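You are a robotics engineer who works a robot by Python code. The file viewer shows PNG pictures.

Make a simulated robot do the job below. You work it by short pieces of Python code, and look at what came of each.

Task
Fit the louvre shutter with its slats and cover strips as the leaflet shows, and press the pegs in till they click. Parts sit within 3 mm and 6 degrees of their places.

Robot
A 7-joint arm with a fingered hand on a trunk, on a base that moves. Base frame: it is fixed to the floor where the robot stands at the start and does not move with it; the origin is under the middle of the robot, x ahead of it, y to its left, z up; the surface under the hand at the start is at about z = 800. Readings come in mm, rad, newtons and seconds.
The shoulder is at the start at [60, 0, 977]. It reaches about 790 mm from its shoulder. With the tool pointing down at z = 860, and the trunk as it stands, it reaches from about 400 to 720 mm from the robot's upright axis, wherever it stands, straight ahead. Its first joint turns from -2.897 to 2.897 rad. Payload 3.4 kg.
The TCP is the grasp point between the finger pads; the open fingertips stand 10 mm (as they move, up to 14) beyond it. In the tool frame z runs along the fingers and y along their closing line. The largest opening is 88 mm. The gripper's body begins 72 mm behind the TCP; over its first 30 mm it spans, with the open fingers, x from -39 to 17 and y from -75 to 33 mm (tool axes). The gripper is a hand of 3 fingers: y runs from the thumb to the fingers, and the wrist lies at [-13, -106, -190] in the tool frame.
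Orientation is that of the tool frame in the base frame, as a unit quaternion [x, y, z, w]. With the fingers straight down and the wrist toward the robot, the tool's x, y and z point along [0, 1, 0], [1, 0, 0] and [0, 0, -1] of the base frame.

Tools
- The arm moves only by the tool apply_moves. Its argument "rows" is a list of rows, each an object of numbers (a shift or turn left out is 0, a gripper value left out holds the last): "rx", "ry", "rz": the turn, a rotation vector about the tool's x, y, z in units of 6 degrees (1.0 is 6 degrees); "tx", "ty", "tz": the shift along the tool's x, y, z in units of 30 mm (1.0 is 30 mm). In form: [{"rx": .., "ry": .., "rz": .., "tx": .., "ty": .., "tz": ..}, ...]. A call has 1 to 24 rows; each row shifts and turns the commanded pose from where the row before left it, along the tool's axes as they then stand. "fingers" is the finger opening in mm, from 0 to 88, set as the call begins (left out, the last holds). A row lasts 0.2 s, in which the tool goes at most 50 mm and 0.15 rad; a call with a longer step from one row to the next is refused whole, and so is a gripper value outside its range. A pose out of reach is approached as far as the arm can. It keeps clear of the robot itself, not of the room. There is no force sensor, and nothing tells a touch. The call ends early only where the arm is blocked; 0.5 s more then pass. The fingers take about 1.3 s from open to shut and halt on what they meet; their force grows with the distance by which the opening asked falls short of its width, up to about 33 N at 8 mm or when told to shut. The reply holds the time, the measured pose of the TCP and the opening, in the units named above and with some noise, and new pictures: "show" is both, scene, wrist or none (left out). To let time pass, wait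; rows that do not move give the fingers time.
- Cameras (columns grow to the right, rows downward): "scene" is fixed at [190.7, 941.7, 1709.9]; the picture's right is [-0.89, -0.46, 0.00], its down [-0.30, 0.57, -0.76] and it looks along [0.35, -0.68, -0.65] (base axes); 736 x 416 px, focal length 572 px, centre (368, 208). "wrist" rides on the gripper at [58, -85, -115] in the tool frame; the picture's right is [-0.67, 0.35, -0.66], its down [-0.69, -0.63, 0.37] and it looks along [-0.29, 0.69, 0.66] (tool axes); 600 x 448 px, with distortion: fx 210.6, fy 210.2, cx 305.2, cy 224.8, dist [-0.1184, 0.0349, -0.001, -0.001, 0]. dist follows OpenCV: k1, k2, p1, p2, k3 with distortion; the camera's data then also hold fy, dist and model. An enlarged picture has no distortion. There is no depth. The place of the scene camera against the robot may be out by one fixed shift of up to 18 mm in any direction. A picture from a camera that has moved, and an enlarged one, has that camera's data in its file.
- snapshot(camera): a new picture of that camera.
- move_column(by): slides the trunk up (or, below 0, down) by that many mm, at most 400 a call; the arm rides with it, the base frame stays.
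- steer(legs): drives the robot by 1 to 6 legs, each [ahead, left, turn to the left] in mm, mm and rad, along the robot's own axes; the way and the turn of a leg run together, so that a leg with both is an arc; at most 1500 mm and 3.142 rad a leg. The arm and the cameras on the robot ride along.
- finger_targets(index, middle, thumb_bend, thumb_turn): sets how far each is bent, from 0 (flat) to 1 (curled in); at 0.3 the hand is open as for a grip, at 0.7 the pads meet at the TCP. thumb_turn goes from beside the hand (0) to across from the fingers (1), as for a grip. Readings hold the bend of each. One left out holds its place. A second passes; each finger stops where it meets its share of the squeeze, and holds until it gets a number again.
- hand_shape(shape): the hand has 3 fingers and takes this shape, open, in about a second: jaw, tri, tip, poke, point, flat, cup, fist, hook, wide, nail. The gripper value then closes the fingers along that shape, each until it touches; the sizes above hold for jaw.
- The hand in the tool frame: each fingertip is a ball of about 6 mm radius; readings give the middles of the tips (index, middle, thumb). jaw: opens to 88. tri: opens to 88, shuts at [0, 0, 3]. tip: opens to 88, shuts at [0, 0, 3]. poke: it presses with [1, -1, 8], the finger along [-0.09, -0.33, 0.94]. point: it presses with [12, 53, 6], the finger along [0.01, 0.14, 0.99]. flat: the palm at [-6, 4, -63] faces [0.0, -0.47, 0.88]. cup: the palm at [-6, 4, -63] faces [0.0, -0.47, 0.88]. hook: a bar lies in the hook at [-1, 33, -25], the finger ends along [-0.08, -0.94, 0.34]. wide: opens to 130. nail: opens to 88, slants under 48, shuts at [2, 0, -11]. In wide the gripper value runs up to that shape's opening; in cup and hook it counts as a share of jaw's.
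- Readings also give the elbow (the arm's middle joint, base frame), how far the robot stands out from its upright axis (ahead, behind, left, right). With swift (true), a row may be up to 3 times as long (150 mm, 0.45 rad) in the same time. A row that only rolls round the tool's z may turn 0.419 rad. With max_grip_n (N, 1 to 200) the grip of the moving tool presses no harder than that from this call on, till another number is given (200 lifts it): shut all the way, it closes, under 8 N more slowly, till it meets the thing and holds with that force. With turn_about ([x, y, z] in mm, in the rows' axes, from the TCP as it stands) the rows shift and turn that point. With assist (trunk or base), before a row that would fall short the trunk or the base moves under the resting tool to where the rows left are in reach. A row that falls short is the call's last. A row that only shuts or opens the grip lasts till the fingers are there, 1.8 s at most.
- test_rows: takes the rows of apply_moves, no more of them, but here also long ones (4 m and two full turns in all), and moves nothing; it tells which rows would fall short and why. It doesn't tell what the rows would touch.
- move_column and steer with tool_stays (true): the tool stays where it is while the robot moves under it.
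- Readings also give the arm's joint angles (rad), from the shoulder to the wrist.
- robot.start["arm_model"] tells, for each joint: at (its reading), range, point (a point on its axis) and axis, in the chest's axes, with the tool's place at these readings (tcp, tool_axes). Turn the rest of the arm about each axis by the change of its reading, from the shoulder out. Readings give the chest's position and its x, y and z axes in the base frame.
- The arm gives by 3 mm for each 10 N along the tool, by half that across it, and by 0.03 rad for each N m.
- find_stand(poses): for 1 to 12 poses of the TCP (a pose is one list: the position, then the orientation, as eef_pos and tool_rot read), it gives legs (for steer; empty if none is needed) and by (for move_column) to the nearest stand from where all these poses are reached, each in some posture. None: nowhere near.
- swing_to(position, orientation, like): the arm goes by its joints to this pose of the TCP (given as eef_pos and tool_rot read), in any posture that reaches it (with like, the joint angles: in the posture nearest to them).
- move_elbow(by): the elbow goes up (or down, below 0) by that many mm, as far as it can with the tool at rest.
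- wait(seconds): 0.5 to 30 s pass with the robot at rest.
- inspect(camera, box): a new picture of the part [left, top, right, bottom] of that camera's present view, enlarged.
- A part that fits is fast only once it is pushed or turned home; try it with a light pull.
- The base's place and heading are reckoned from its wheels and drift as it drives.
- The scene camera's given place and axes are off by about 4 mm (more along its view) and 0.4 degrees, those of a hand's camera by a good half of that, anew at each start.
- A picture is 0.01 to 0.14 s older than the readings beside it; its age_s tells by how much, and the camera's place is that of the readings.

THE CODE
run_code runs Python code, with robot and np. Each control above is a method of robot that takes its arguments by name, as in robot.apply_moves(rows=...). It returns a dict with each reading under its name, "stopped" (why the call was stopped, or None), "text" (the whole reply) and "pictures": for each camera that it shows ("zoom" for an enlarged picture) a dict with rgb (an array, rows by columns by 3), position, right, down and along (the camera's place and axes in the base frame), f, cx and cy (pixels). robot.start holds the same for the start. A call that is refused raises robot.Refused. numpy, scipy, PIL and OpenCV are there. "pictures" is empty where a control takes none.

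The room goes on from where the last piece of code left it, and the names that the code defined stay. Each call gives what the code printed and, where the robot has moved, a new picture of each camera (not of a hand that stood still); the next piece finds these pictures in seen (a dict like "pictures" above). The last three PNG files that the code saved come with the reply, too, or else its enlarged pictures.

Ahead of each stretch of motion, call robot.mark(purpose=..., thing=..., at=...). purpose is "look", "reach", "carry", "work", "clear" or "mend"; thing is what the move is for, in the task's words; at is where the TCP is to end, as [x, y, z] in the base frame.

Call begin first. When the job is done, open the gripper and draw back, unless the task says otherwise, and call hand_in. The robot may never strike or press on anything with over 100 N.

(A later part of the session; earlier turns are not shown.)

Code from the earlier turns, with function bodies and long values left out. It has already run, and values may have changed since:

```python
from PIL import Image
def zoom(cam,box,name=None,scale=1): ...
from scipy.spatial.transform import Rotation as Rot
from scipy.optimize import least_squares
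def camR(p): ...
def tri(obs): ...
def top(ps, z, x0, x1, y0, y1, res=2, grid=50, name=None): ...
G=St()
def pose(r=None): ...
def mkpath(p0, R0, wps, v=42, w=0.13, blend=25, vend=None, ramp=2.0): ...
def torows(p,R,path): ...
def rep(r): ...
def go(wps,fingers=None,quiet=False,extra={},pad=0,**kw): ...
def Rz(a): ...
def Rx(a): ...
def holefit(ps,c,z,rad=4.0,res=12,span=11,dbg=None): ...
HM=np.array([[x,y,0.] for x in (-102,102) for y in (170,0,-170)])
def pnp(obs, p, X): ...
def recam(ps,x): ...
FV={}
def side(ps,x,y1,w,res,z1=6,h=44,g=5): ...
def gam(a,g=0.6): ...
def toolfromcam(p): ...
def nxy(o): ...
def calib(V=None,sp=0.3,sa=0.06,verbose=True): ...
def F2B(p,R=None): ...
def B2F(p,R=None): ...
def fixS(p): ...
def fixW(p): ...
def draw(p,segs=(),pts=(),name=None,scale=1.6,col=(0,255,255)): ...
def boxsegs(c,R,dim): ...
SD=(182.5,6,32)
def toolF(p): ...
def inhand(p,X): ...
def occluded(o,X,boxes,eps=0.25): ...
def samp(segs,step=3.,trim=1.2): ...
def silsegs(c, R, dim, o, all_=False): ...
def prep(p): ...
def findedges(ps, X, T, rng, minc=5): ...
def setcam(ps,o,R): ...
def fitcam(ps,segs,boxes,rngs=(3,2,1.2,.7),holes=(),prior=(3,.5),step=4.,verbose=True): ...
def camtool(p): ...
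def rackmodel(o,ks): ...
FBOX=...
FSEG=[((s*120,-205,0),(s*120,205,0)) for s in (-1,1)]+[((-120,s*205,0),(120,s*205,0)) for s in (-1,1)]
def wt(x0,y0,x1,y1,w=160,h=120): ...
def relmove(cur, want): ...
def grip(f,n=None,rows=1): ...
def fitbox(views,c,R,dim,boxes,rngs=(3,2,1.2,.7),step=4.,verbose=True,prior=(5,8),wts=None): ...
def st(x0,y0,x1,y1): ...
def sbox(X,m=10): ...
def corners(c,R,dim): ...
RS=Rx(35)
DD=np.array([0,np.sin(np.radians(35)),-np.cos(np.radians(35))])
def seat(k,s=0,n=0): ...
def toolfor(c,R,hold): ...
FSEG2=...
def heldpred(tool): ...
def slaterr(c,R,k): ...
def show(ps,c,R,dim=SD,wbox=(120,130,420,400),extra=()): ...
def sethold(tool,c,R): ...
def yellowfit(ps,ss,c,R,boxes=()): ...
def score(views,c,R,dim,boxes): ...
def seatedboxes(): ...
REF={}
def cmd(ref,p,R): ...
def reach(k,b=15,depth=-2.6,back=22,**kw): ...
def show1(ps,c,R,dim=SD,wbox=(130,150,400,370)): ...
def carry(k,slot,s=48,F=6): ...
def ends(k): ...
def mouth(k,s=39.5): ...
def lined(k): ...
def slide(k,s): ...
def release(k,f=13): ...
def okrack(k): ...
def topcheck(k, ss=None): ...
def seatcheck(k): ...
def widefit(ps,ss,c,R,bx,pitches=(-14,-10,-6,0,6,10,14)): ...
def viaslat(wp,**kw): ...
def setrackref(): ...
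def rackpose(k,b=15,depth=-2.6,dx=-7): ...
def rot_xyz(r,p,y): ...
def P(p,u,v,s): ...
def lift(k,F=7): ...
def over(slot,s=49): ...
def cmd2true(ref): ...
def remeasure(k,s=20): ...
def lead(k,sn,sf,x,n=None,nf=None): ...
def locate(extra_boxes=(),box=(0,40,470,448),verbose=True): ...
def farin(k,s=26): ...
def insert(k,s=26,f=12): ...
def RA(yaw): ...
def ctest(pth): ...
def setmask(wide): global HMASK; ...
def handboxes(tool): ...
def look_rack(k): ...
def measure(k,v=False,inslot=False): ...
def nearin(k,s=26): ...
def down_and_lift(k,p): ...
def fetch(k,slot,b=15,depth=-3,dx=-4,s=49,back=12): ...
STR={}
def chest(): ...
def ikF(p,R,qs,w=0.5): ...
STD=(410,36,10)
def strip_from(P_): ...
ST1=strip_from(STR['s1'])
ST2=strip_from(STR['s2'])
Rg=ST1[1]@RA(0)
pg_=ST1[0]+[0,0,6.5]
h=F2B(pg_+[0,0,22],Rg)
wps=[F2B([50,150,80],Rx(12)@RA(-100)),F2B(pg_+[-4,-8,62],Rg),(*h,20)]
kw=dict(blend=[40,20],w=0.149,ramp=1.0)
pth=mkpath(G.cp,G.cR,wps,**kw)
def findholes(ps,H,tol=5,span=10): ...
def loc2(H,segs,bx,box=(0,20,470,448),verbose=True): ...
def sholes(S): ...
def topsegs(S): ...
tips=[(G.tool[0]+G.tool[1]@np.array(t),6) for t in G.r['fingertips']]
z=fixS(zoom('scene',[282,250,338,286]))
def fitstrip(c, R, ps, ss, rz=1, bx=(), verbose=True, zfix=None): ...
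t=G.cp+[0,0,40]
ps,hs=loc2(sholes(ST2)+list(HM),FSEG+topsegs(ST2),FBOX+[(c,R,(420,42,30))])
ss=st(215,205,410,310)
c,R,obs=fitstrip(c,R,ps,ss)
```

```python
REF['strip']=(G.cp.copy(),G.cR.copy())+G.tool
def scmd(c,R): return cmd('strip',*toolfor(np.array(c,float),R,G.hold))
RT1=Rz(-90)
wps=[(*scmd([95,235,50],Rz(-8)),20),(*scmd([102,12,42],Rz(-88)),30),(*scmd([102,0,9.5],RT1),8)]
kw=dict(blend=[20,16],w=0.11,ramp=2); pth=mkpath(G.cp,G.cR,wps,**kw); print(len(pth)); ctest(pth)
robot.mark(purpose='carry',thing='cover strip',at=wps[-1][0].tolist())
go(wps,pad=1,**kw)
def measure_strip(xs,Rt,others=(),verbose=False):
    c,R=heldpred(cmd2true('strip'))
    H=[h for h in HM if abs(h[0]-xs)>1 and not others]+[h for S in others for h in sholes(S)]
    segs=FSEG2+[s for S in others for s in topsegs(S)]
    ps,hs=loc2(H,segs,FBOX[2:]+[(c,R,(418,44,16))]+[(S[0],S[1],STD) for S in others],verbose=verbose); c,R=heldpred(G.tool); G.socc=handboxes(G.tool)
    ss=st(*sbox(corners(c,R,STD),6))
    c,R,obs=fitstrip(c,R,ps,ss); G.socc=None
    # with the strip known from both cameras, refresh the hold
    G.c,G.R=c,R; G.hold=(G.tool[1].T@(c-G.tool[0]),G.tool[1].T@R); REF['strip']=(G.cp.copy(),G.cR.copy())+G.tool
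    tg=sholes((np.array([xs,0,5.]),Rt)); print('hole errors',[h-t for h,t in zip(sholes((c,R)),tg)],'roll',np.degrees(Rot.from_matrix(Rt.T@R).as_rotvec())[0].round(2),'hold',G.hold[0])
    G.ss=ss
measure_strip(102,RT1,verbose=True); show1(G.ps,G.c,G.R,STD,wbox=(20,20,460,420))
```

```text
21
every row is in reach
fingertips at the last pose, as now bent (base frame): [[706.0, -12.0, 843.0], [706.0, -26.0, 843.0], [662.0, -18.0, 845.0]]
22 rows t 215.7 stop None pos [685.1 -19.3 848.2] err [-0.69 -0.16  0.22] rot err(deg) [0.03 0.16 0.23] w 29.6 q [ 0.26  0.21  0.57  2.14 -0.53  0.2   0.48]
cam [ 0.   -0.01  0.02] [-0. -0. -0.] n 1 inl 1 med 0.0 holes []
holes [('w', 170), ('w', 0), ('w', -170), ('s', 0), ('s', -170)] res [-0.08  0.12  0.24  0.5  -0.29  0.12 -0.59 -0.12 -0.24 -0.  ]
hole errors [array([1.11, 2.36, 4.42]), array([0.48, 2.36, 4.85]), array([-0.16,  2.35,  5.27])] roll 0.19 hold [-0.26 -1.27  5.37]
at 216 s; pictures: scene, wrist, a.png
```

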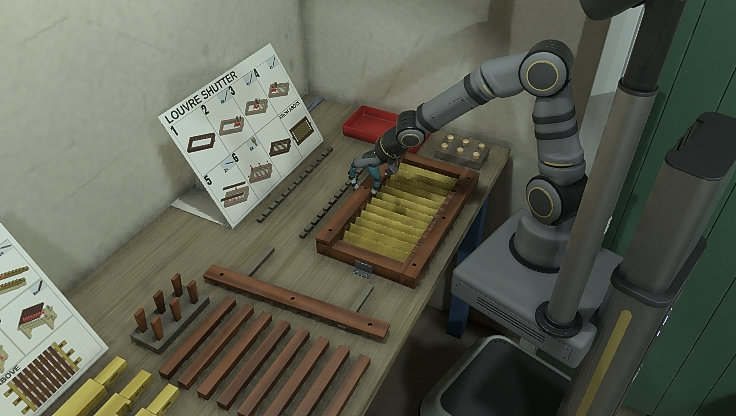

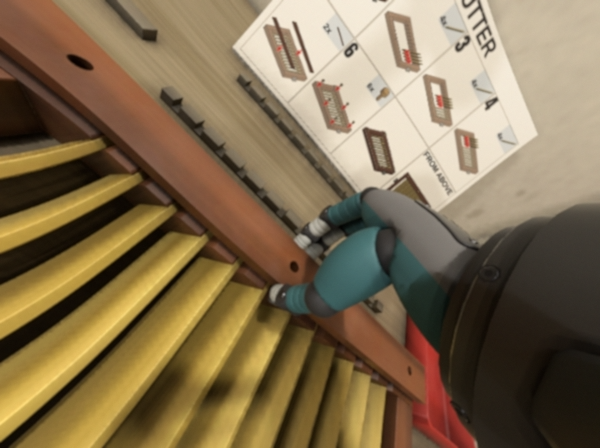

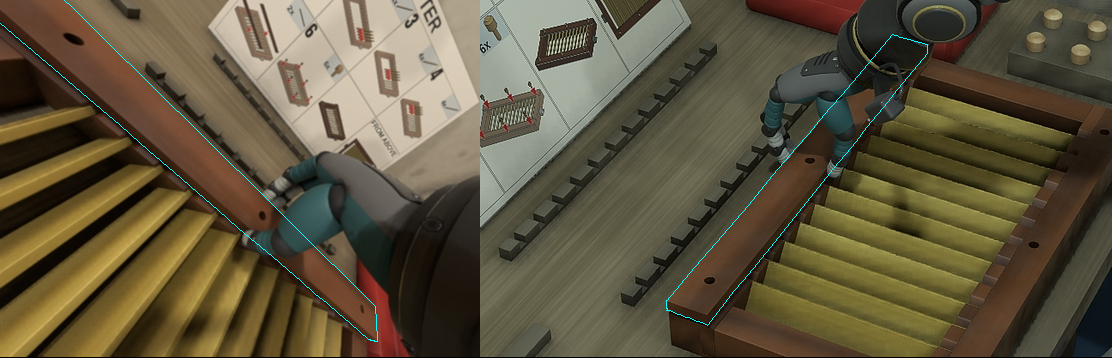

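```python
SL_=[(seat(k,-1.8,.35),RS,(158,6,32)) for k in range(12)]
SLB=[(seat(k,-1.8,.35),RS,SD) for k in range(12)]
def slatsegs(o):
    out=[]
    for S in SL_:
        for a,b in silsegs(*S,o):
            if abs(a[0]-b[0])>100 and a[2]>0: out.append((S[0]+S[1]@a,S[0]+S[1]@b))
    return out
INNER=[((-80,s*175,-.3),(80,s*175,-.3)) for s in (-1,1)]+[((s*80,y0,0),(s*80,y1,0)) for s in (-1,1) for y0,y1 in ((143,175),(-175,-166))]
def measure_strip(xs,Rt,others=(),verbose=False):
    tool=cmd2true('strip'); c,R=heldpred(tool)
    H=[h for h in HM if abs(h[0]-xs)>1 and not others]+[h for S in others for h in sholes(S)]
    o=tool[0]+tool[1]@G.Mp
    segs=FSEG2+INNER+slatsegs(o)+[s for S in others for s in topsegs(S)]
    ps,hs=loc2(H,segs,FBOX+SLB+[(c,R,(413,38,12))]+[(S[0],S[1],STD) for S in others],verbose=verbose,box=(0,0,470,448)); c,R=heldpred(G.tool); G.socc=handboxes(G.tool)
    ss=st(*sbox(corners(c,R,STD),6))
    c,R,obs=fitstrip(c,R,ps,ss); G.socc=None
    G.c,G.R=c,R; G.hold=(G.tool[1].T@(c-G.tool[0]),G.tool[1].T@R); REF['strip']=(G.cp.copy(),G.cR.copy())+G.tool
    tg=sholes((np.array([xs,0,5.]),Rt)); print('hole errors',[h-t for h,t in zip(sholes((c,R)),tg)],'roll',np.degrees(Rot.from_matrix(Rt.T@R).as_rotvec())[0].round(2),'hold',G.hold[0])
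    G.ss=ss; G.segs=segs
measure_strip(102,RT1,verbose=True)
z=fixW(zoom('wrist',[0,20,440,448])); setcam([z],G.ps[0]['position'],camR(G.ps[0])); draw(z,G.segs+topsegs((G.c,G.R)),name='a.png',scale=1.8)
```

```text
cam [-0.42 -1.45 -0.47] [ 0.03  0.1  -0.05] n 318 inl 299 med 0.05 holes []
holes [('w', 170), ('w', 0), ('w', -170), ('s', 0), ('s', -170)] res [-0.01 -0.01  0.01 -0.09  0.07 -0.05  0.11  0.01  0.05  0.06]
hole errors [array([0.21, 1.43, 3.98]), array([0.13, 1.43, 4.16]), array([0.05, 1.43, 4.34])] roll 0.09 hold [ 0.24 -0.94  5.39]
at 216 s; pictures: a.png
```

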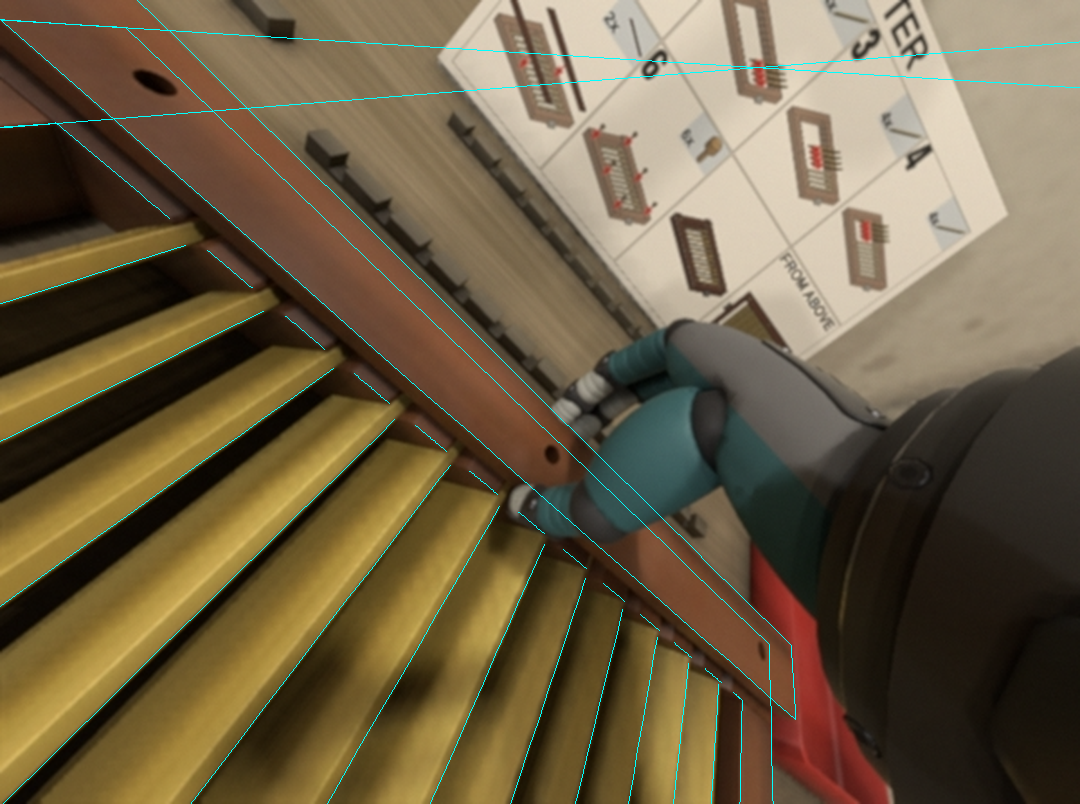

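```python
t=relmove(G.tool,toolfor(np.array([102,0,5.9]),RT1,G.hold)); robot.mark(purpose='carry',thing='cover strip',at=t[0].tolist())
go([t],v=2,ramp=1,pad=1,quiet=True); measure_strip(102,RT1); show1(G.ps,G.c,G.R,STD,wbox=(20,20,460,420))
```

```text
holes [('w', 170), ('w', 0), ('w', -170), ('s', 0), ('s', -170)] res [-0.   -0.01 -0.02 -0.1   0.05 -0.03  0.11  0.01  0.05  0.02]
hole errors [array([ 0.97,  0.43, -0.11]), array([-0.55,  0.41,  1.39]), array([-2.06,  0.4 ,  2.89])] roll 0.14 hold [ 0.7  -1.49  5.11]
at 217 s; pictures: scene, wrist, a.png
```

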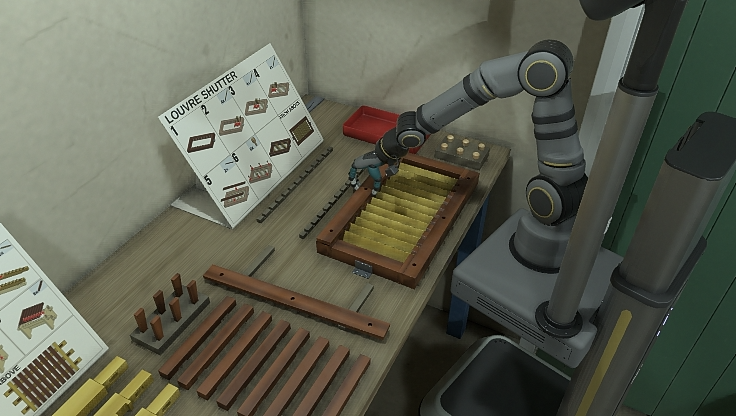

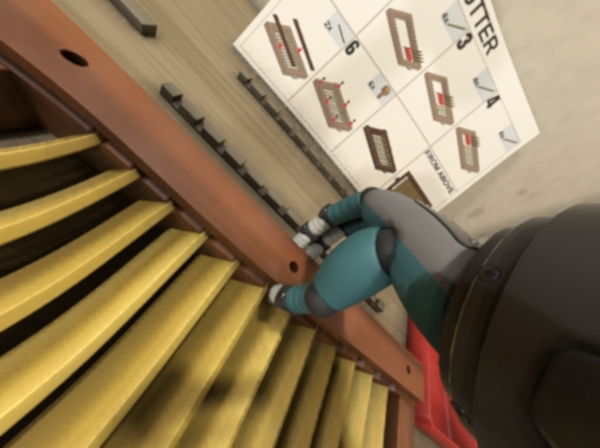

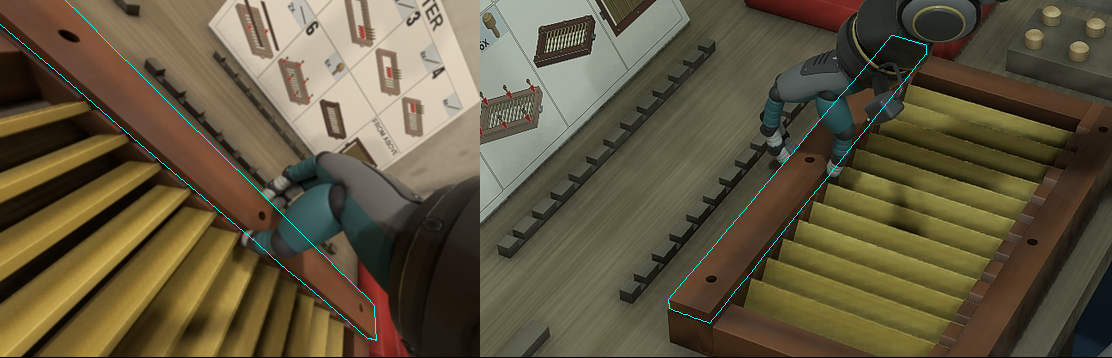

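```python
a=relmove(G.tool,toolfor(np.array([102,0,6.6]),RT1,G.hold)); b=relmove(G.tool,toolfor(np.array([102,0,4.8]),RT1,G.hold))
robot.mark(purpose='carry',thing='cover strip',at=b[0].tolist())
rows=torows(G.cp,G.cR,[a,a,b,b]); r=robot.apply_moves(rows=rows); G.r=r; G.cp,G.cR=b; rep(r); print(r['fingertips'])
measure_strip(102,RT1); show1(G.ps,G.c,G.R,STD,wbox=(20,20,460,420))
```

```text
t 218.2 stop None pos [686.3 -19.8 844.3] err [0.11 1.19 1.18] rot err(deg) [-0.13  0.01  0.12] w 30.7 q [ 0.19  0.22  0.5   2.14 -0.6   0.2   0.55]
[[6.0, 20.4, 3.1], [-9.1, 20.3, 4.1], [-0.5, -23.8, 3.0]]
holes [('w', 170), ('w', 0), ('w', -170), ('s', 0), ('s', -170)] res [ 0.   -0.01 -0.01 -0.09  0.05 -0.03  0.1   0.02  0.05  0.03]
hole errors [array([-0.43, -0.14,  0.2 ]), array([-0.16, -0.14, -0.34]), array([ 0.11, -0.14, -0.87])] roll -0.05 hold [ 0.7 -1.5  5.1]
at 218 s; pictures: scene, wrist, a.png
```

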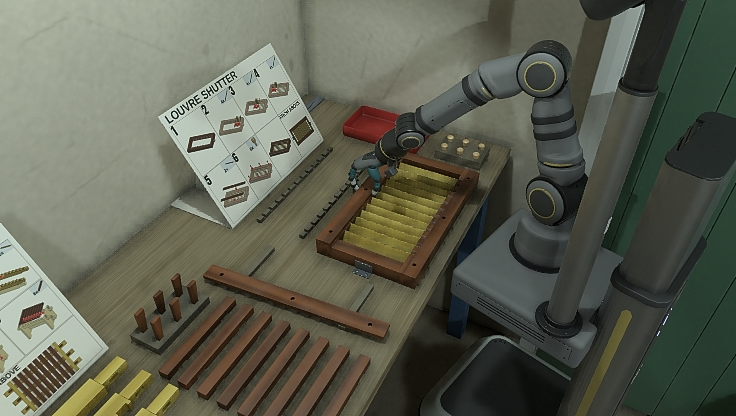

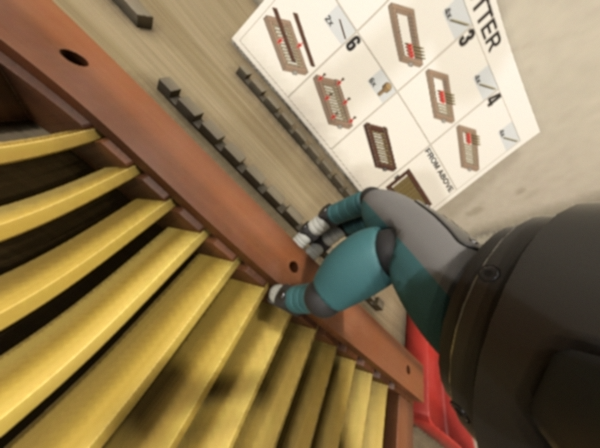

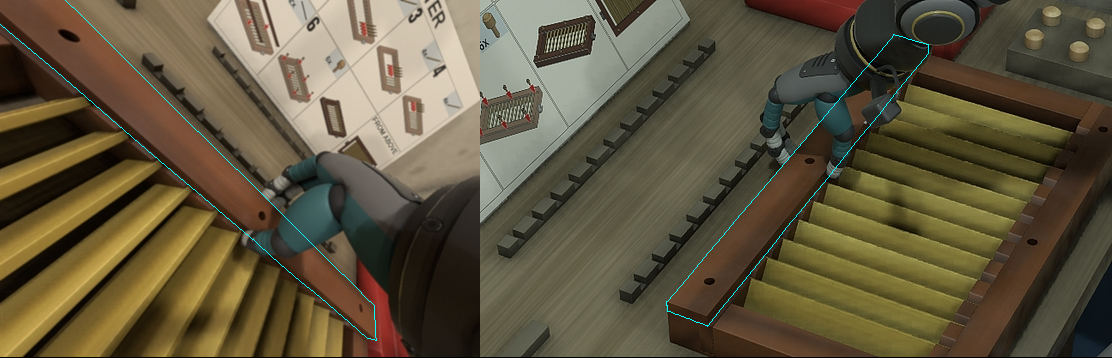

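```python
robot.mark(purpose='clear',thing='cover strip',at=G.cp.tolist())
grip(48); G.open=48
def restholes(xs,ys=(170,0,-170),z=10):
    out={}
    for y in ys:
        h=np.array([xs,y,z]); ss=[fixS(zoom('scene',sbox(h+np.array([[14,14,0],[-14,-14,0],[14,-14,0],[-14,14,0]]),3)))]
        o=holefit(ss,h,z); out[y]=(o['X']-h)[:2] if o and o['rms']<.2 and 3.8<o['r']<4.7 else None
    return out
print(restholes(102))
Rg=ST2[1]@RA(0); pg_=ST2[0]+[0,0,5.9]
cur=cmd2true('strip'); h=F2B(pg_+[0,0,22],Rg)
wps=[(G.cp+[0,0,30],G.cR,18),F2B([98,60,65],RA(-75)),F2B(pg_+[2,-14,65],Rg),(*h,18)]
kw=dict(blend=[10,30,25],w=0.14,ramp=1.5); pth=mkpath(G.cp,G.cR,wps,**kw); print(len(pth)); ctest(pth)
robot.mark(purpose='reach',thing='second cover strip',at=h[0].tolist())
go(wps,**kw); print(G.r['elbow'])
print(restholes(102))
ps,hs=loc2(sholes(ST2)+list(HM[:3]),topsegs(ST2),FBOX); print(len(hs),G.tool[0]-pg_,np.degrees(Rot.from_matrix(G.tool[1]@Rg.T).as_rotvec()))
show1(ps,*ST2,STD,wbox=(20,20,460,420))
```

```text
t 219.4 stop None pos [686.2 -19.8 844.5] err [0.01 1.19 1.38] rot err(deg) [-0.13  0.01 -0.04] w 46.7 q [ 0.19  0.22  0.5   2.14 -0.59  0.2   0.55]
tips [[5.7, 29.0, 2.7], [-8.8, 30.4, 4.0], [-0.1, -30.7, 3.2]] [0.49, 0.48, 0.49, 1.0]
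{170: array([0.28, 1.19]), 0: array([-1.19,  1.43]), -170: None}
17
every row is in reach
fingertips at the last pose, as now bent (base frame): [[658.0, 368.0, 840.0], [673.0, 370.0, 839.0], [668.0, 309.0, 840.0]]
17 rows t 223.3 stop None pos [666.3 339.3 842.1] err [ 0.13  1.12 -0.69] rot err(deg) [-0.03  0.11  0.16] w 46.7 q [-0.28  1.11  1.07  1.14 -0.42  0.89 -0.9 ]
[488.6, -4.5, 1075.2]
{170: array([0.25, 1.22]), 0: array([-1.21,  1.43]), -170: None}
cam [-0.15  1.63  1.02] [-0.67 -0.05 -0.  ] n 207 inl 206 med 0.03 holes [-0.04  0.   -0.03  0.04 -0.01  0.06]
3 [-0.7   0.64 22.  ] [-0.64  0.04  0.03]
at 223 s; pictures: scene, wrist, a.png
```

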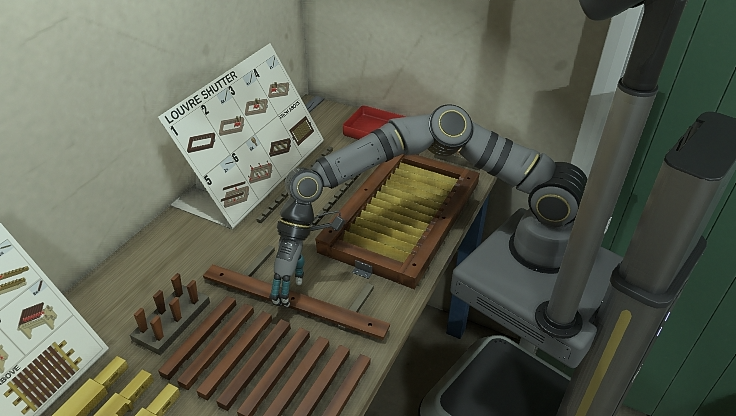

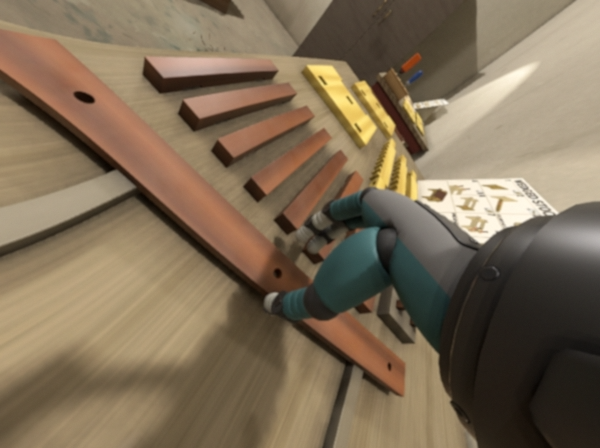

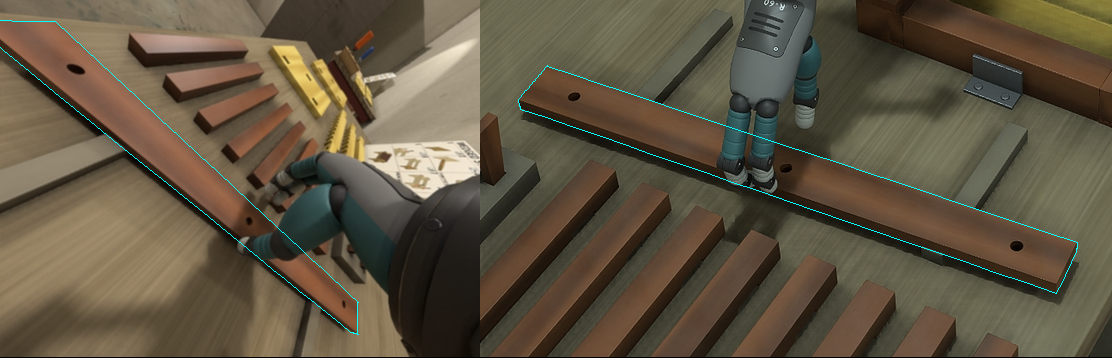

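```python
t=relmove(G.tool,(pg_+[0,-.6,0],G.tool[1])); robot.mark(purpose='reach',thing='second cover strip',at=t[0].tolist()); go([(*t,9)],ramp=1.2,pad=1,quiet=True)
ps,hs=loc2(sholes(ST2),topsegs(ST2),FBOX); e=G.tool[0]-pg_; print(len(hs),e)
if abs(e[2])<1.2:
    REF['strip']=(G.cp.copy(),G.cR.copy())+G.tool
    grip(0,8,rows=2); G.open=0
    G.hold=(G.tool[1].T@(ST2[0]+[0,0,.5]-G.tool[0]),G.tool[1].T@ST2[1]); print(G.hold[0])
    t=G.cp+[0,0,40]; robot.mark(purpose='carry',thing='second cover strip',at=t.tolist())
    go([(G.cp+[0,0,8],G.cR,4),(t,G.cR,12)],blend=1,ramp=1.5,pad=1)
    tool=cmd2true('strip'); ps=wt(0,0,470,448); setcam(ps,tool[0]+tool[1]@G.Mp,tool[1]@G.MR); c,R=heldpred(tool); G.socc=handboxes(tool); ss=st(195,240,400,340)
    c,R,obs=fitstrip(c,R,ps,ss); print(c,np.degrees(Rot.from_matrix(R).as_rotvec()),G.r['fingertips']); G.hold=(tool[1].T@(c-tool[0]),tool[1].T@R); print(G.hold[0]); G.socc=None
    show1(ps,c,R,STD,wbox=(20,20,460,420))
else: show1(ps,*ST2,STD,wbox=(20,20,460,420))
```

```text
cam [-0.14  1.08  0.78] [-0.51 -0.05 -0.01] n 184 inl 182 med 0.03 holes [-0.04  0.02 -0.03  0.06 -0.04  0.03]
3 [-0.46 -1.3   0.97]
t 226.7 stop None pos [666.4 338.6 821. ] err [-0.47  1.65  0.21] rot err(deg) [ 0.09 -0.    0.05] w 30.5 q [-0.27  1.14  1.05  1.16 -0.43  0.85 -0.92]
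tips [[4.6, 20.8, 2.6], [-8.9, 21.3, 4.3], [0.6, -23.0, 2.0]] [0.56, 0.56, 0.55, 1.0]
[-0.57  1.3   6.36]
8 rows t 228.5 stop None pos [666.6 339.7 861.1] err [-0.27  2.75  0.31] rot err(deg) [ 0.09 -0.12  0.05] w 30.4 q [-0.28  1.08  1.07  1.12 -0.41  0.93 -0.9 ]
holes [('w', 170), ('w', -170), ('s', 170)] res [ 0.3   0.17 -0.   -0.    0.14  0.43]
[ 84.   355.85  21.05] [-0.01 -0.4   3.97] [[4.6, 20.8, 2.6], [-8.9, 21.3, 4.3], [0.0, -22.4, 2.8]]
[-0.89 -0.37  6.83]
at 229 s; pictures: scene, wrist, a.png
```

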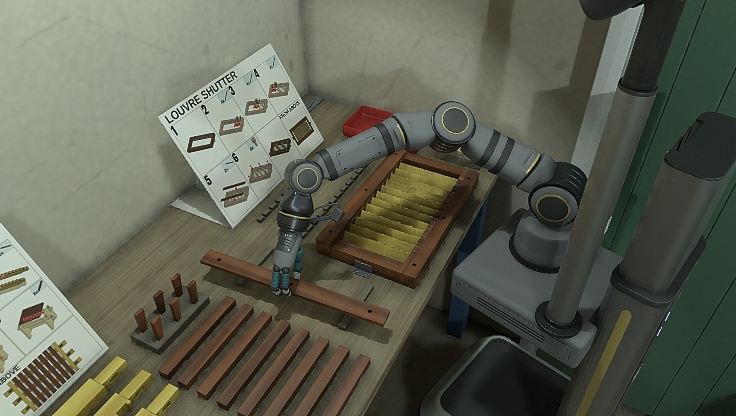

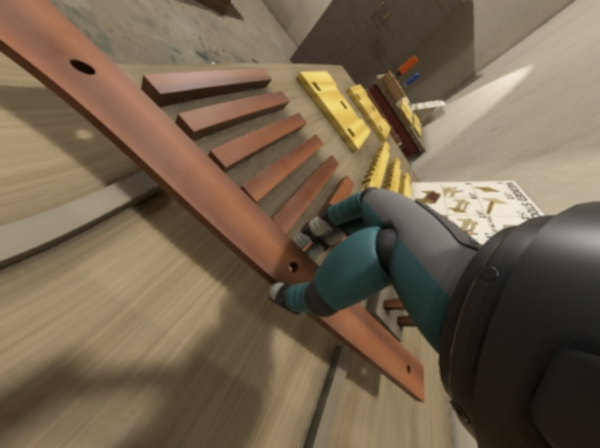

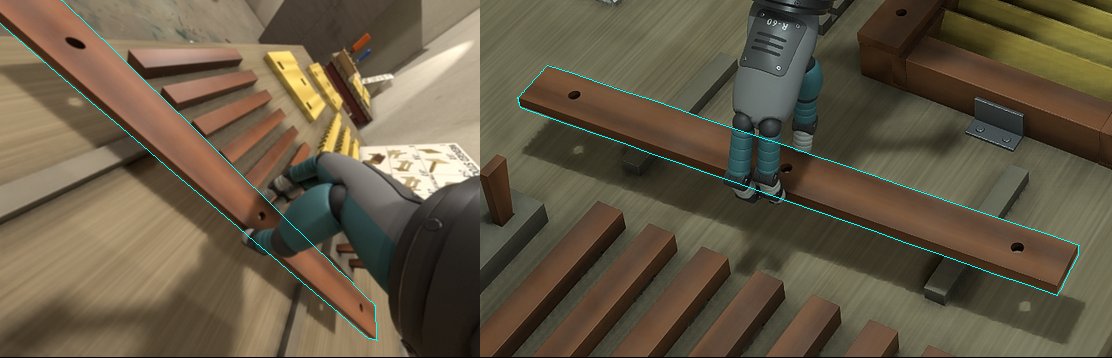

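```python
G.hold=(np.array([-.7,-.3,6.5]),G.hold[1])
wps=[(*scmd([80,320,52],Rz(-3)),20),(*scmd([13,-89,56],Rz(-99.5)),36)]
kw=dict(blend=[20],w=0.11,ramp=2); pth=mkpath(G.cp,G.cR,wps,**kw); print(len(pth)); ctest(pth)
robot.mark(purpose='carry',thing='second cover strip',at=[480,-19,896])
r0_=go(wps,**kw); print(r0_['elbow'],r0_['fingertips'])
if r0_['width']>25 and not r0_['stopped']:
    r=robot.steer(legs=[[-125,0,0.166]]); G.r=r; print(r['text'])
    # carry the commanded pose along with the base
    c0,R0_=np.array(r0_['chest position']),np.array(r0_['chest axes']).T; c1,R1_=np.array(r['chest position']),np.array(r['chest axes']).T
    dR=Rz(np.degrees(np.arctan2(R1_[1,0],R1_[0,0])-np.arctan2(R0_[1,0],R0_[0,0])))
    G.cp=dR@(G.cp-c0)+c1; G.cR=dR@G.cR; rep(r)
```

```text
20
every row is in reach
fingertips at the last pose, as now bent (base frame): [[617.0, -105.0, 892.0], [615.0, -118.0, 891.0], [573.0, -102.0, 892.0]]
20 rows t 233.8 stop None pos [ 594.5 -105.8  895.1] err [-1.35  1.65 -0.1 ] rot err(deg) [ 0.32  0.1  -0.01] w 30.4 q [ 2.22  0.36  2.3   2.42 -0.62  0.37  0.45]
[213.1, -102.9, 1229.5] [[4.6, 20.8, 2.6], [-8.9, 21.3, 4.3], [0.5, -22.8, 2.9]]
t: 235.3
eef_pos: [479.1, -18.2, 895.8]
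tool_rot: [0.706, 0.708, 0.002, -0.006]
width: 30.4
shape: jaw
bend: [0.56, 0.56, 0.55, 1.0]
fingertips: [[4.6, 20.8, 2.6], [-8.9, 21.3, 4.3], [0.5, -22.8, 2.9]]
joint angles: [2.218, 0.361, 2.3, 2.423, -0.625, 0.372, 0.452]
elbow: [101.5, -78.0, 1228.6]
trunk travel left (down, up): [-450.0, 140.0]
robot x, y, heading: [69.5, -4.2, -0.093]
stands out: [462.0, 271.0, 251.0, 259.0]
chest position: [66.6, -2.7, 977.1]
chest axes: [[0.9956, -0.0932, 0.0007], [0.0932, 0.9956, -0.0004], [-0.0007, 0.0005, 1.0]]
t 235.3 stop None pos [479.1 -18.2 895.8] err [0.77 0.54 0.1 ] rot err(deg) [ 0.22  0.34 -0.03] w 30.4 q [ 2.22  0.36  2.3   2.42 -0.62  0.37  0.45]
at 235 s; pictures: scene, wrist
```

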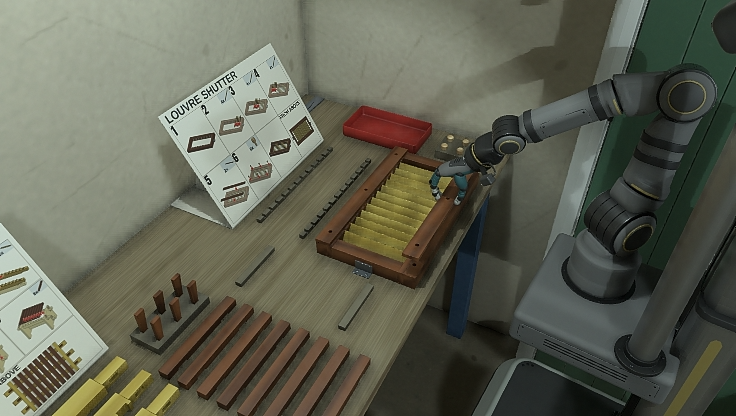

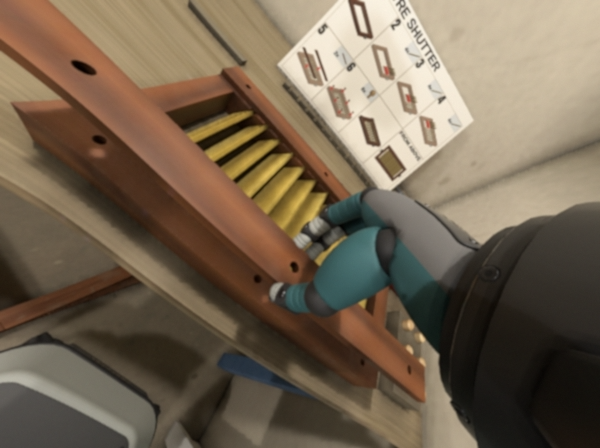

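```python
print(restholes(102,z=9))
tool=B2F(*pose()); c,R=heldpred(tool)
ps,hs=loc2(list(HM[:3]),[FSEG[0]]+FSEG[2:]+INNER+slatsegs(tool[0]+tool[1]@G.Mp),FBOX+SLB+[(c,R,(416,42,14)),(np.array([101.5,0,4.5]),RT1,(412,39,9.5))],box=(0,0,470,448))
print(len(hs),G.tool[0],tool[0],B2F(G.cp),np.degrees(Rot.from_matrix(G.tool[1]@tool[1].T).as_rotvec()))
# height of the first strip's top, from both cameras
ssf=st(310,140,420,260)
for y in (170,0):
    a=holefit(ssf,[102,y],9); b=holefit(ps,[102,y],9)
    if a and b: print(y,tri([(a['p'],*a['uv']),(b['p'],*b['uv'])]),b['rms'])
c,R=heldpred(G.tool); G.socc=handboxes(G.tool); ss=st(*sbox(corners(c,R,STD),6)); c,R,obs=fitstrip(c,R,ps,ss); G.socc=None
G.hold=(G.tool[1].T@(c-G.tool[0]),G.tool[1].T@R); print(c,G.hold[0]); REF['strip']=(G.cp.copy(),G.cR.copy())+G.tool
show1(ps,c,R,STD,wbox=(0,20,460,420))
```

```text
{170: array([0.86, 0.27]), 0: array([-0.63,  0.31]), -170: array([-2.09,  0.39])}
cam [-0.6   0.27 -0.01] [-0.06 -0.17 -0.05] n 337 inl 326 med 0.07 holes [-0.    0.09 -0.09 -0.04]
2 [-106.15    1.37   61.77] [-102.41    0.54   62.07] [-103.18    0.     61.97] [ 0.06 -0.22 -0.06]
170 (array([103.07, 170.17,   9.18]), [np.float64(0.15186380759304982), np.float64(0.1518638075930389)]) 0.13773526965817598
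0 (array([101.53,   0.16,   9.17]), [np.float64(0.11998077575058175), np.float64(0.11998077575062448)]) 0.09886956915747803
holes [('w', 170), ('w', -170), ('s', 0), ('s', -170)] res [ 0.01 -0.01 -0.02  0.02  0.02  0.02 -0.03 -0.03]
[-106.4     0.79   54.94] [-0.66 -0.24  6.82]
at 235 s; pictures: a.png
```

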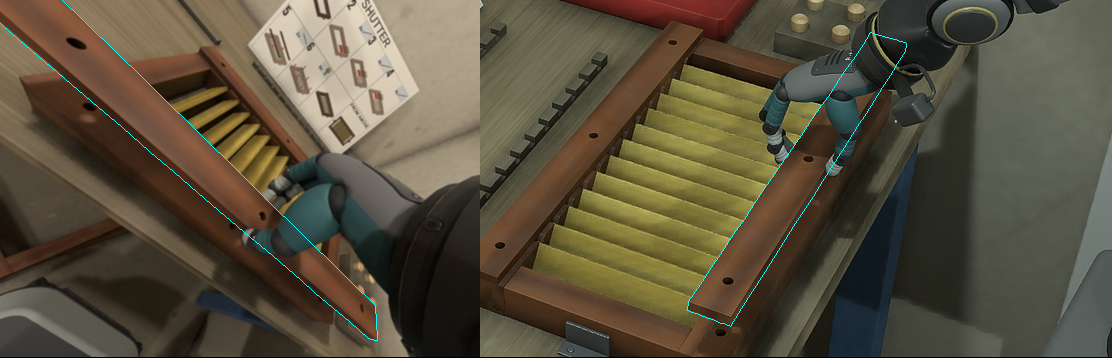

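```python
G.tF=G.tF+(B2F(G.cp)-G.tool[0])
FAR=(np.array([101.38,0.3,4.0]),Rz(-90-0.5))
def measure_strip(xs=-102,Rt=RT1,verbose=False):
    tool=cmd2true('strip'); c,R=heldpred(tool); o=tool[0]+tool[1]@G.Mp
    segs=[FSEG[0]]+FSEG[2:]+INNER+slatsegs(o)+[((-120,-205,-34),(-120,205,-34))][:0]+FSEG2[4:]
    ps,hs=loc2(sholes(FAR),segs,FBOX+SLB+[(c,R,(413,38,12)),(FAR[0]+[0,0,.5],FAR[1],(410,36,9))],verbose=verbose,box=(0,0,470,448)); c,R=heldpred(G.tool); G.socc=handboxes(G.tool)
    ss=st(*sbox(corners(c,R,STD),6)); c,R,obs=fitstrip(c,R,ps,ss); G.socc=None
    G.c,G.R=c,R; G.hold=(G.tool[1].T@(c-G.tool[0]),G.tool[1].T@R); REF['strip']=(G.cp.copy(),G.cR.copy())+G.tool
    tg=sholes((np.array([xs,0,4.]),Rt)); print('hole errors',[h-t for h,t in zip(sholes((c,R)),tg)],'roll',np.degrees(Rot.from_matrix(Rt.T@R).as_rotvec())[0].round(2),'hold',G.hold[0])
print(sholes(FAR))
t=relmove(G.tool,toolfor(np.array([-102,0,7.3]),RT1,G.hold)); robot.mark(purpose='carry',thing='second cover strip',at=t[0].tolist())
go([(*t,12)],ramp=2,pad=1); measure_strip(verbose=True); show1(G.ps,G.c,G.R,STD,wbox=(0,20,460,420))
```

```text
[array([  99.9 , -169.69,    9.  ]), array([101.38,   0.3 ,   9.  ]), array([102.86, 170.29,   9.  ])]
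7 rows t 236.9 stop None pos [481.9 -18.2 848.9] err [-0.86  1.3   0.84] rot err(deg) [ 0.36 -0.06  0.05] w 30.3 q [ 2.05  0.19  2.07  2.47 -0.55  0.15  0.39]
cam [-0.   -1.1   0.39] [0.08 0.03 0.16] n 482 inl 451 med 0.08 holes [-0.24  0.04 -0.13  0.27]
holes [('w', 170), ('w', 0), ('w', -170), ('s', 0), ('s', -170)] res [ 0.02 -0.01 -0.09 -0.22  0.17 -0.05  0.15  0.05  0.2   0.04]
hole errors [array([-0.78, -0.15,  1.64]), array([-0.36, -0.18,  4.51]), array([ 0.05, -0.2 ,  7.38])] roll 0.25 hold [-0.78 -0.43  6.76]
at 237 s; pictures: scene, wrist, a.png
```

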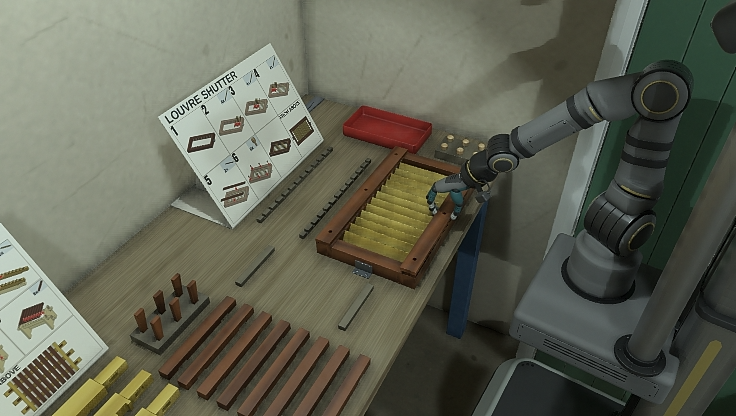

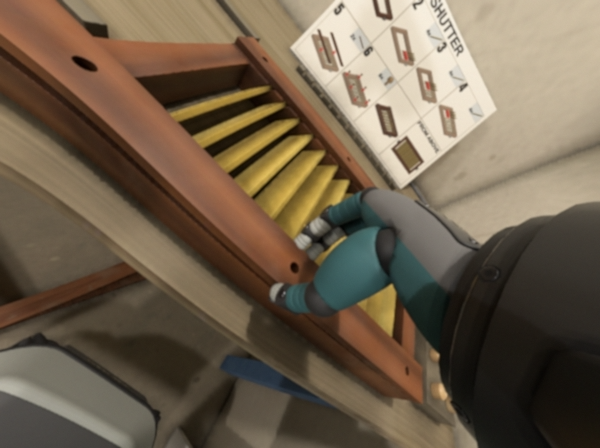

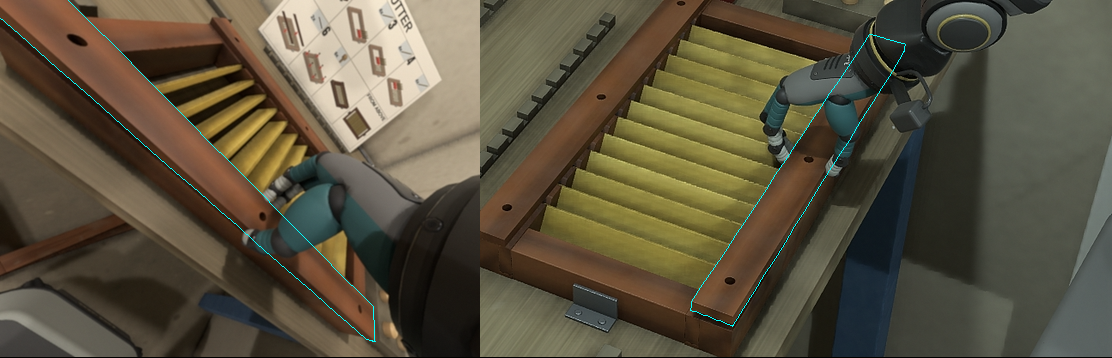

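```python
a=relmove(G.tool,toolfor(np.array([-102,0,6.3]),RT1,G.hold)); b=relmove(G.tool,toolfor(np.array([-102,0,3.6]),RT1,G.hold)); m=((a[0]+b[0])/2,a[1])
robot.mark(purpose='carry',thing='second cover strip',at=b[0].tolist())
r=robot.apply_moves(rows=torows(G.cp,G.cR,[a,m,b,b])); G.r=r; G.cp,G.cR=b; rep(r)
measure_strip(); print(restholes(-102,(170,0),z=9))
e=np.array(sholes((G.c,G.R)))-np.array(sholes((np.array([-102,0,4.]),RT1)))
if abs(e[:,:2]).max()<1.3 and e[1,2]<0.6:
    robot.mark(purpose='clear',thing='second cover strip',at=G.cp.tolist()); grip(46); G.open=46; print(restholes(-102,(170,0),z=9))
show1(G.ps,G.c,G.R,STD,wbox=(0,20,460,420))
```

```text
t 237.7 stop None pos [483.6 -17.1 845.6] err [0.47 2.2  2.47] rot err(deg) [ 0.36  0.17 -0.09] w 31.1 q [ 2.02  0.15  2.05  2.46 -0.53  0.14  0.39]
holes [('w', 170), ('w', 0), ('w', -170), ('s', 0), ('s', -170)] res [-0.    0.05 -0.17 -0.01 -0.16  0.15 -0.13 -0.14 -0.09 -0.18]
hole errors [array([0.32, 0.07, 0.83]), array([0.93, 0.07, 0.68]), array([1.53, 0.07, 0.52])] roll -0.4 hold [-0.85 -0.9   6.74]
{170: array([ 1.43, -0.12]), 0: array([ 0.82, -0.35])}
at 238 s; pictures: scene, wrist, a.png
```

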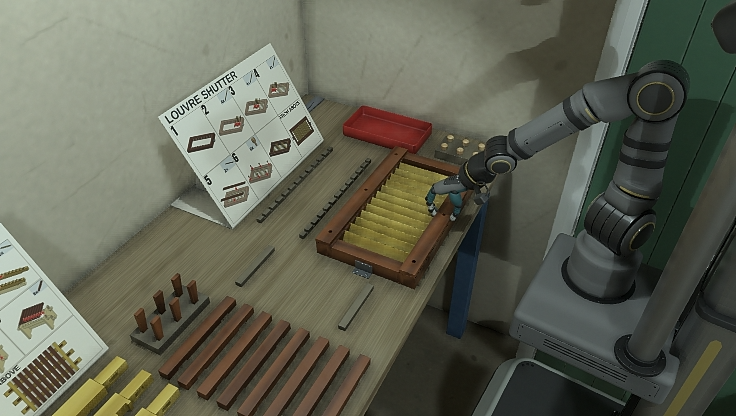

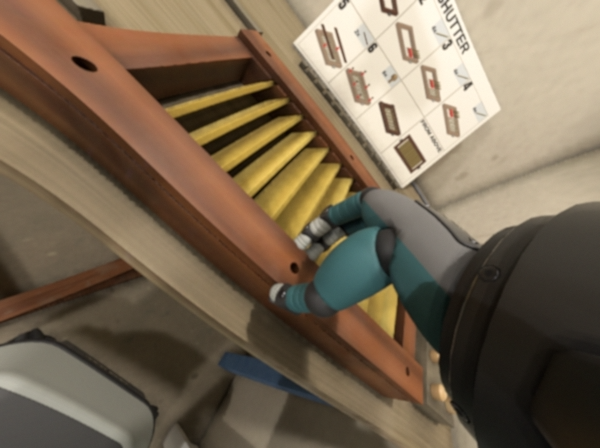

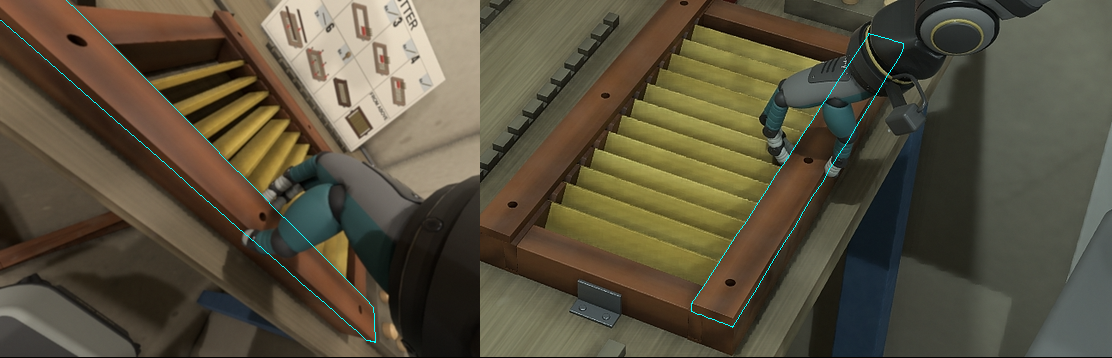

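```python
b=(G.cp+[-0.9,0,-0.7],Rz(0.2)@G.cR); robot.mark(purpose='carry',thing='second cover strip',at=b[0].tolist())
r=robot.apply_moves(rows=torows(G.cp,G.cR,[b,b])); G.r=r; G.cp,G.cR=b; rep(r)
e=restholes(-102,(170,0),z=9); print(e)
if all(v is not None and abs(v).max()<1.3 for v in e.values()):
    robot.mark(purpose='clear',thing='second cover strip',at=G.cp.tolist()); grip(46); G.open=46; print(restholes(-102,(170,0),z=9))
measure_strip()
# pegs, from the first pictures
top(FV['S0'],0,-130,50,-360,-220,6,20,'a.png')
```

```text
t 238.2 stop None pos [483.6 -17.2 845.5] err [1.37 2.1  3.07] rot err(deg) [ 0.44 -0.07 -0.29] w 30.6 q [ 2.02  0.15  2.05  2.46 -0.53  0.14  0.39]
{170: array([ 1.41, -0.04]), 0: array([ 0.81, -0.12])}
holes [('w', 170), ('w', 0), ('w', -170), ('s', 0), ('s', -170)] res [-0.01  0.06 -0.19 -0.01 -0.17  0.16 -0.17 -0.17 -0.08 -0.19]
hole errors [array([0.42, 0.03, 0.43]), array([1.  , 0.02, 0.41]), array([1.58, 0.02, 0.4 ])] roll -0.21 hold [-0.81 -0.96  6.73]
at 238 s; pictures: scene, wrist, a.png
```

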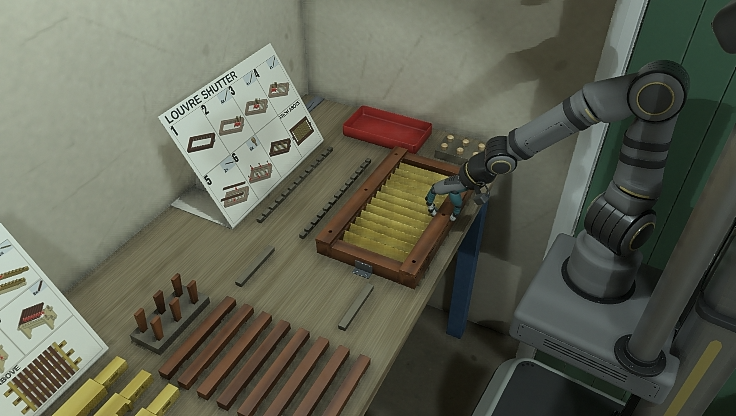

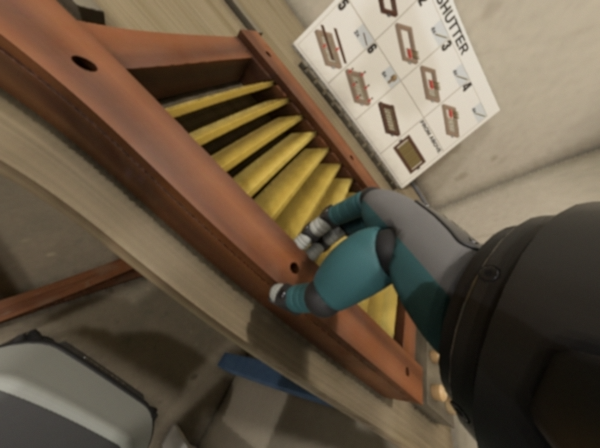

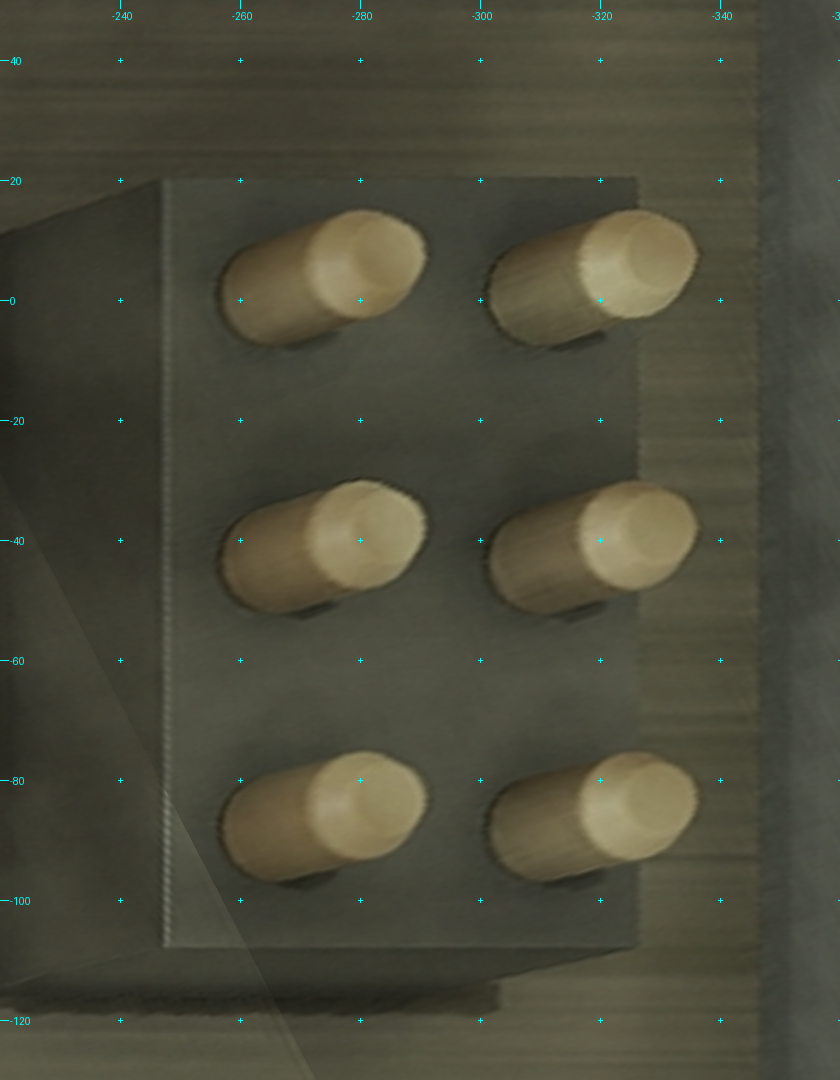

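```python
robot.mark(purpose='clear',thing='second cover strip',at=G.cp.tolist()); grip(46); G.open=46; print(restholes(-102,(170,0),z=9))
# peg model: silhouette fit of the head (cylinder with a chamfered top)
def pegsil(p0,ax,o,prof,n=7):
    # outline samples of a turned part; prof: list of (height along ax, radius); returns points and tangents
    ax=ax/np.linalg.norm(ax); v=o-p0; v=v-ax*(v@ax); D=np.linalg.norm(v); e1=v/D; e2=np.cross(ax,e1); return e1,e2
A=[]
for V in (FV['S0'],FV['W1'],FV['W0']):
    A.append(np.array(top(V,10,-110,-20,-345,-235,5,10)))
Image.fromarray(np.hstack(A)).save('a.png')
print(FV['S0'][0]['position'],FV['W1'][0]['position'],FV['W0'][0]['position'])
```

```text
t 239.7 stop None pos [482.  -17.6 842.2] err [-0.23  1.7  -0.23] rot err(deg) [0.2  0.17 0.19] w 45.6 q [ 2.01  0.15  2.04  2.47 -0.53  0.13  0.38]
tips [[5.1, 28.3, 3.2], [-8.5, 30.6, 3.2], [-0.3, -29.9, 2.9]] [0.5, 0.48, 0.49, 1.0]
{170: array([0.29, 0.08]), 0: array([-0.68,  0.16])}
[-401.19  968.2   875.76] [-150.3   152.05  323.87] [-215.61  -25.09  346.34]
at 240 s; pictures: scene, wrist, a.png
```

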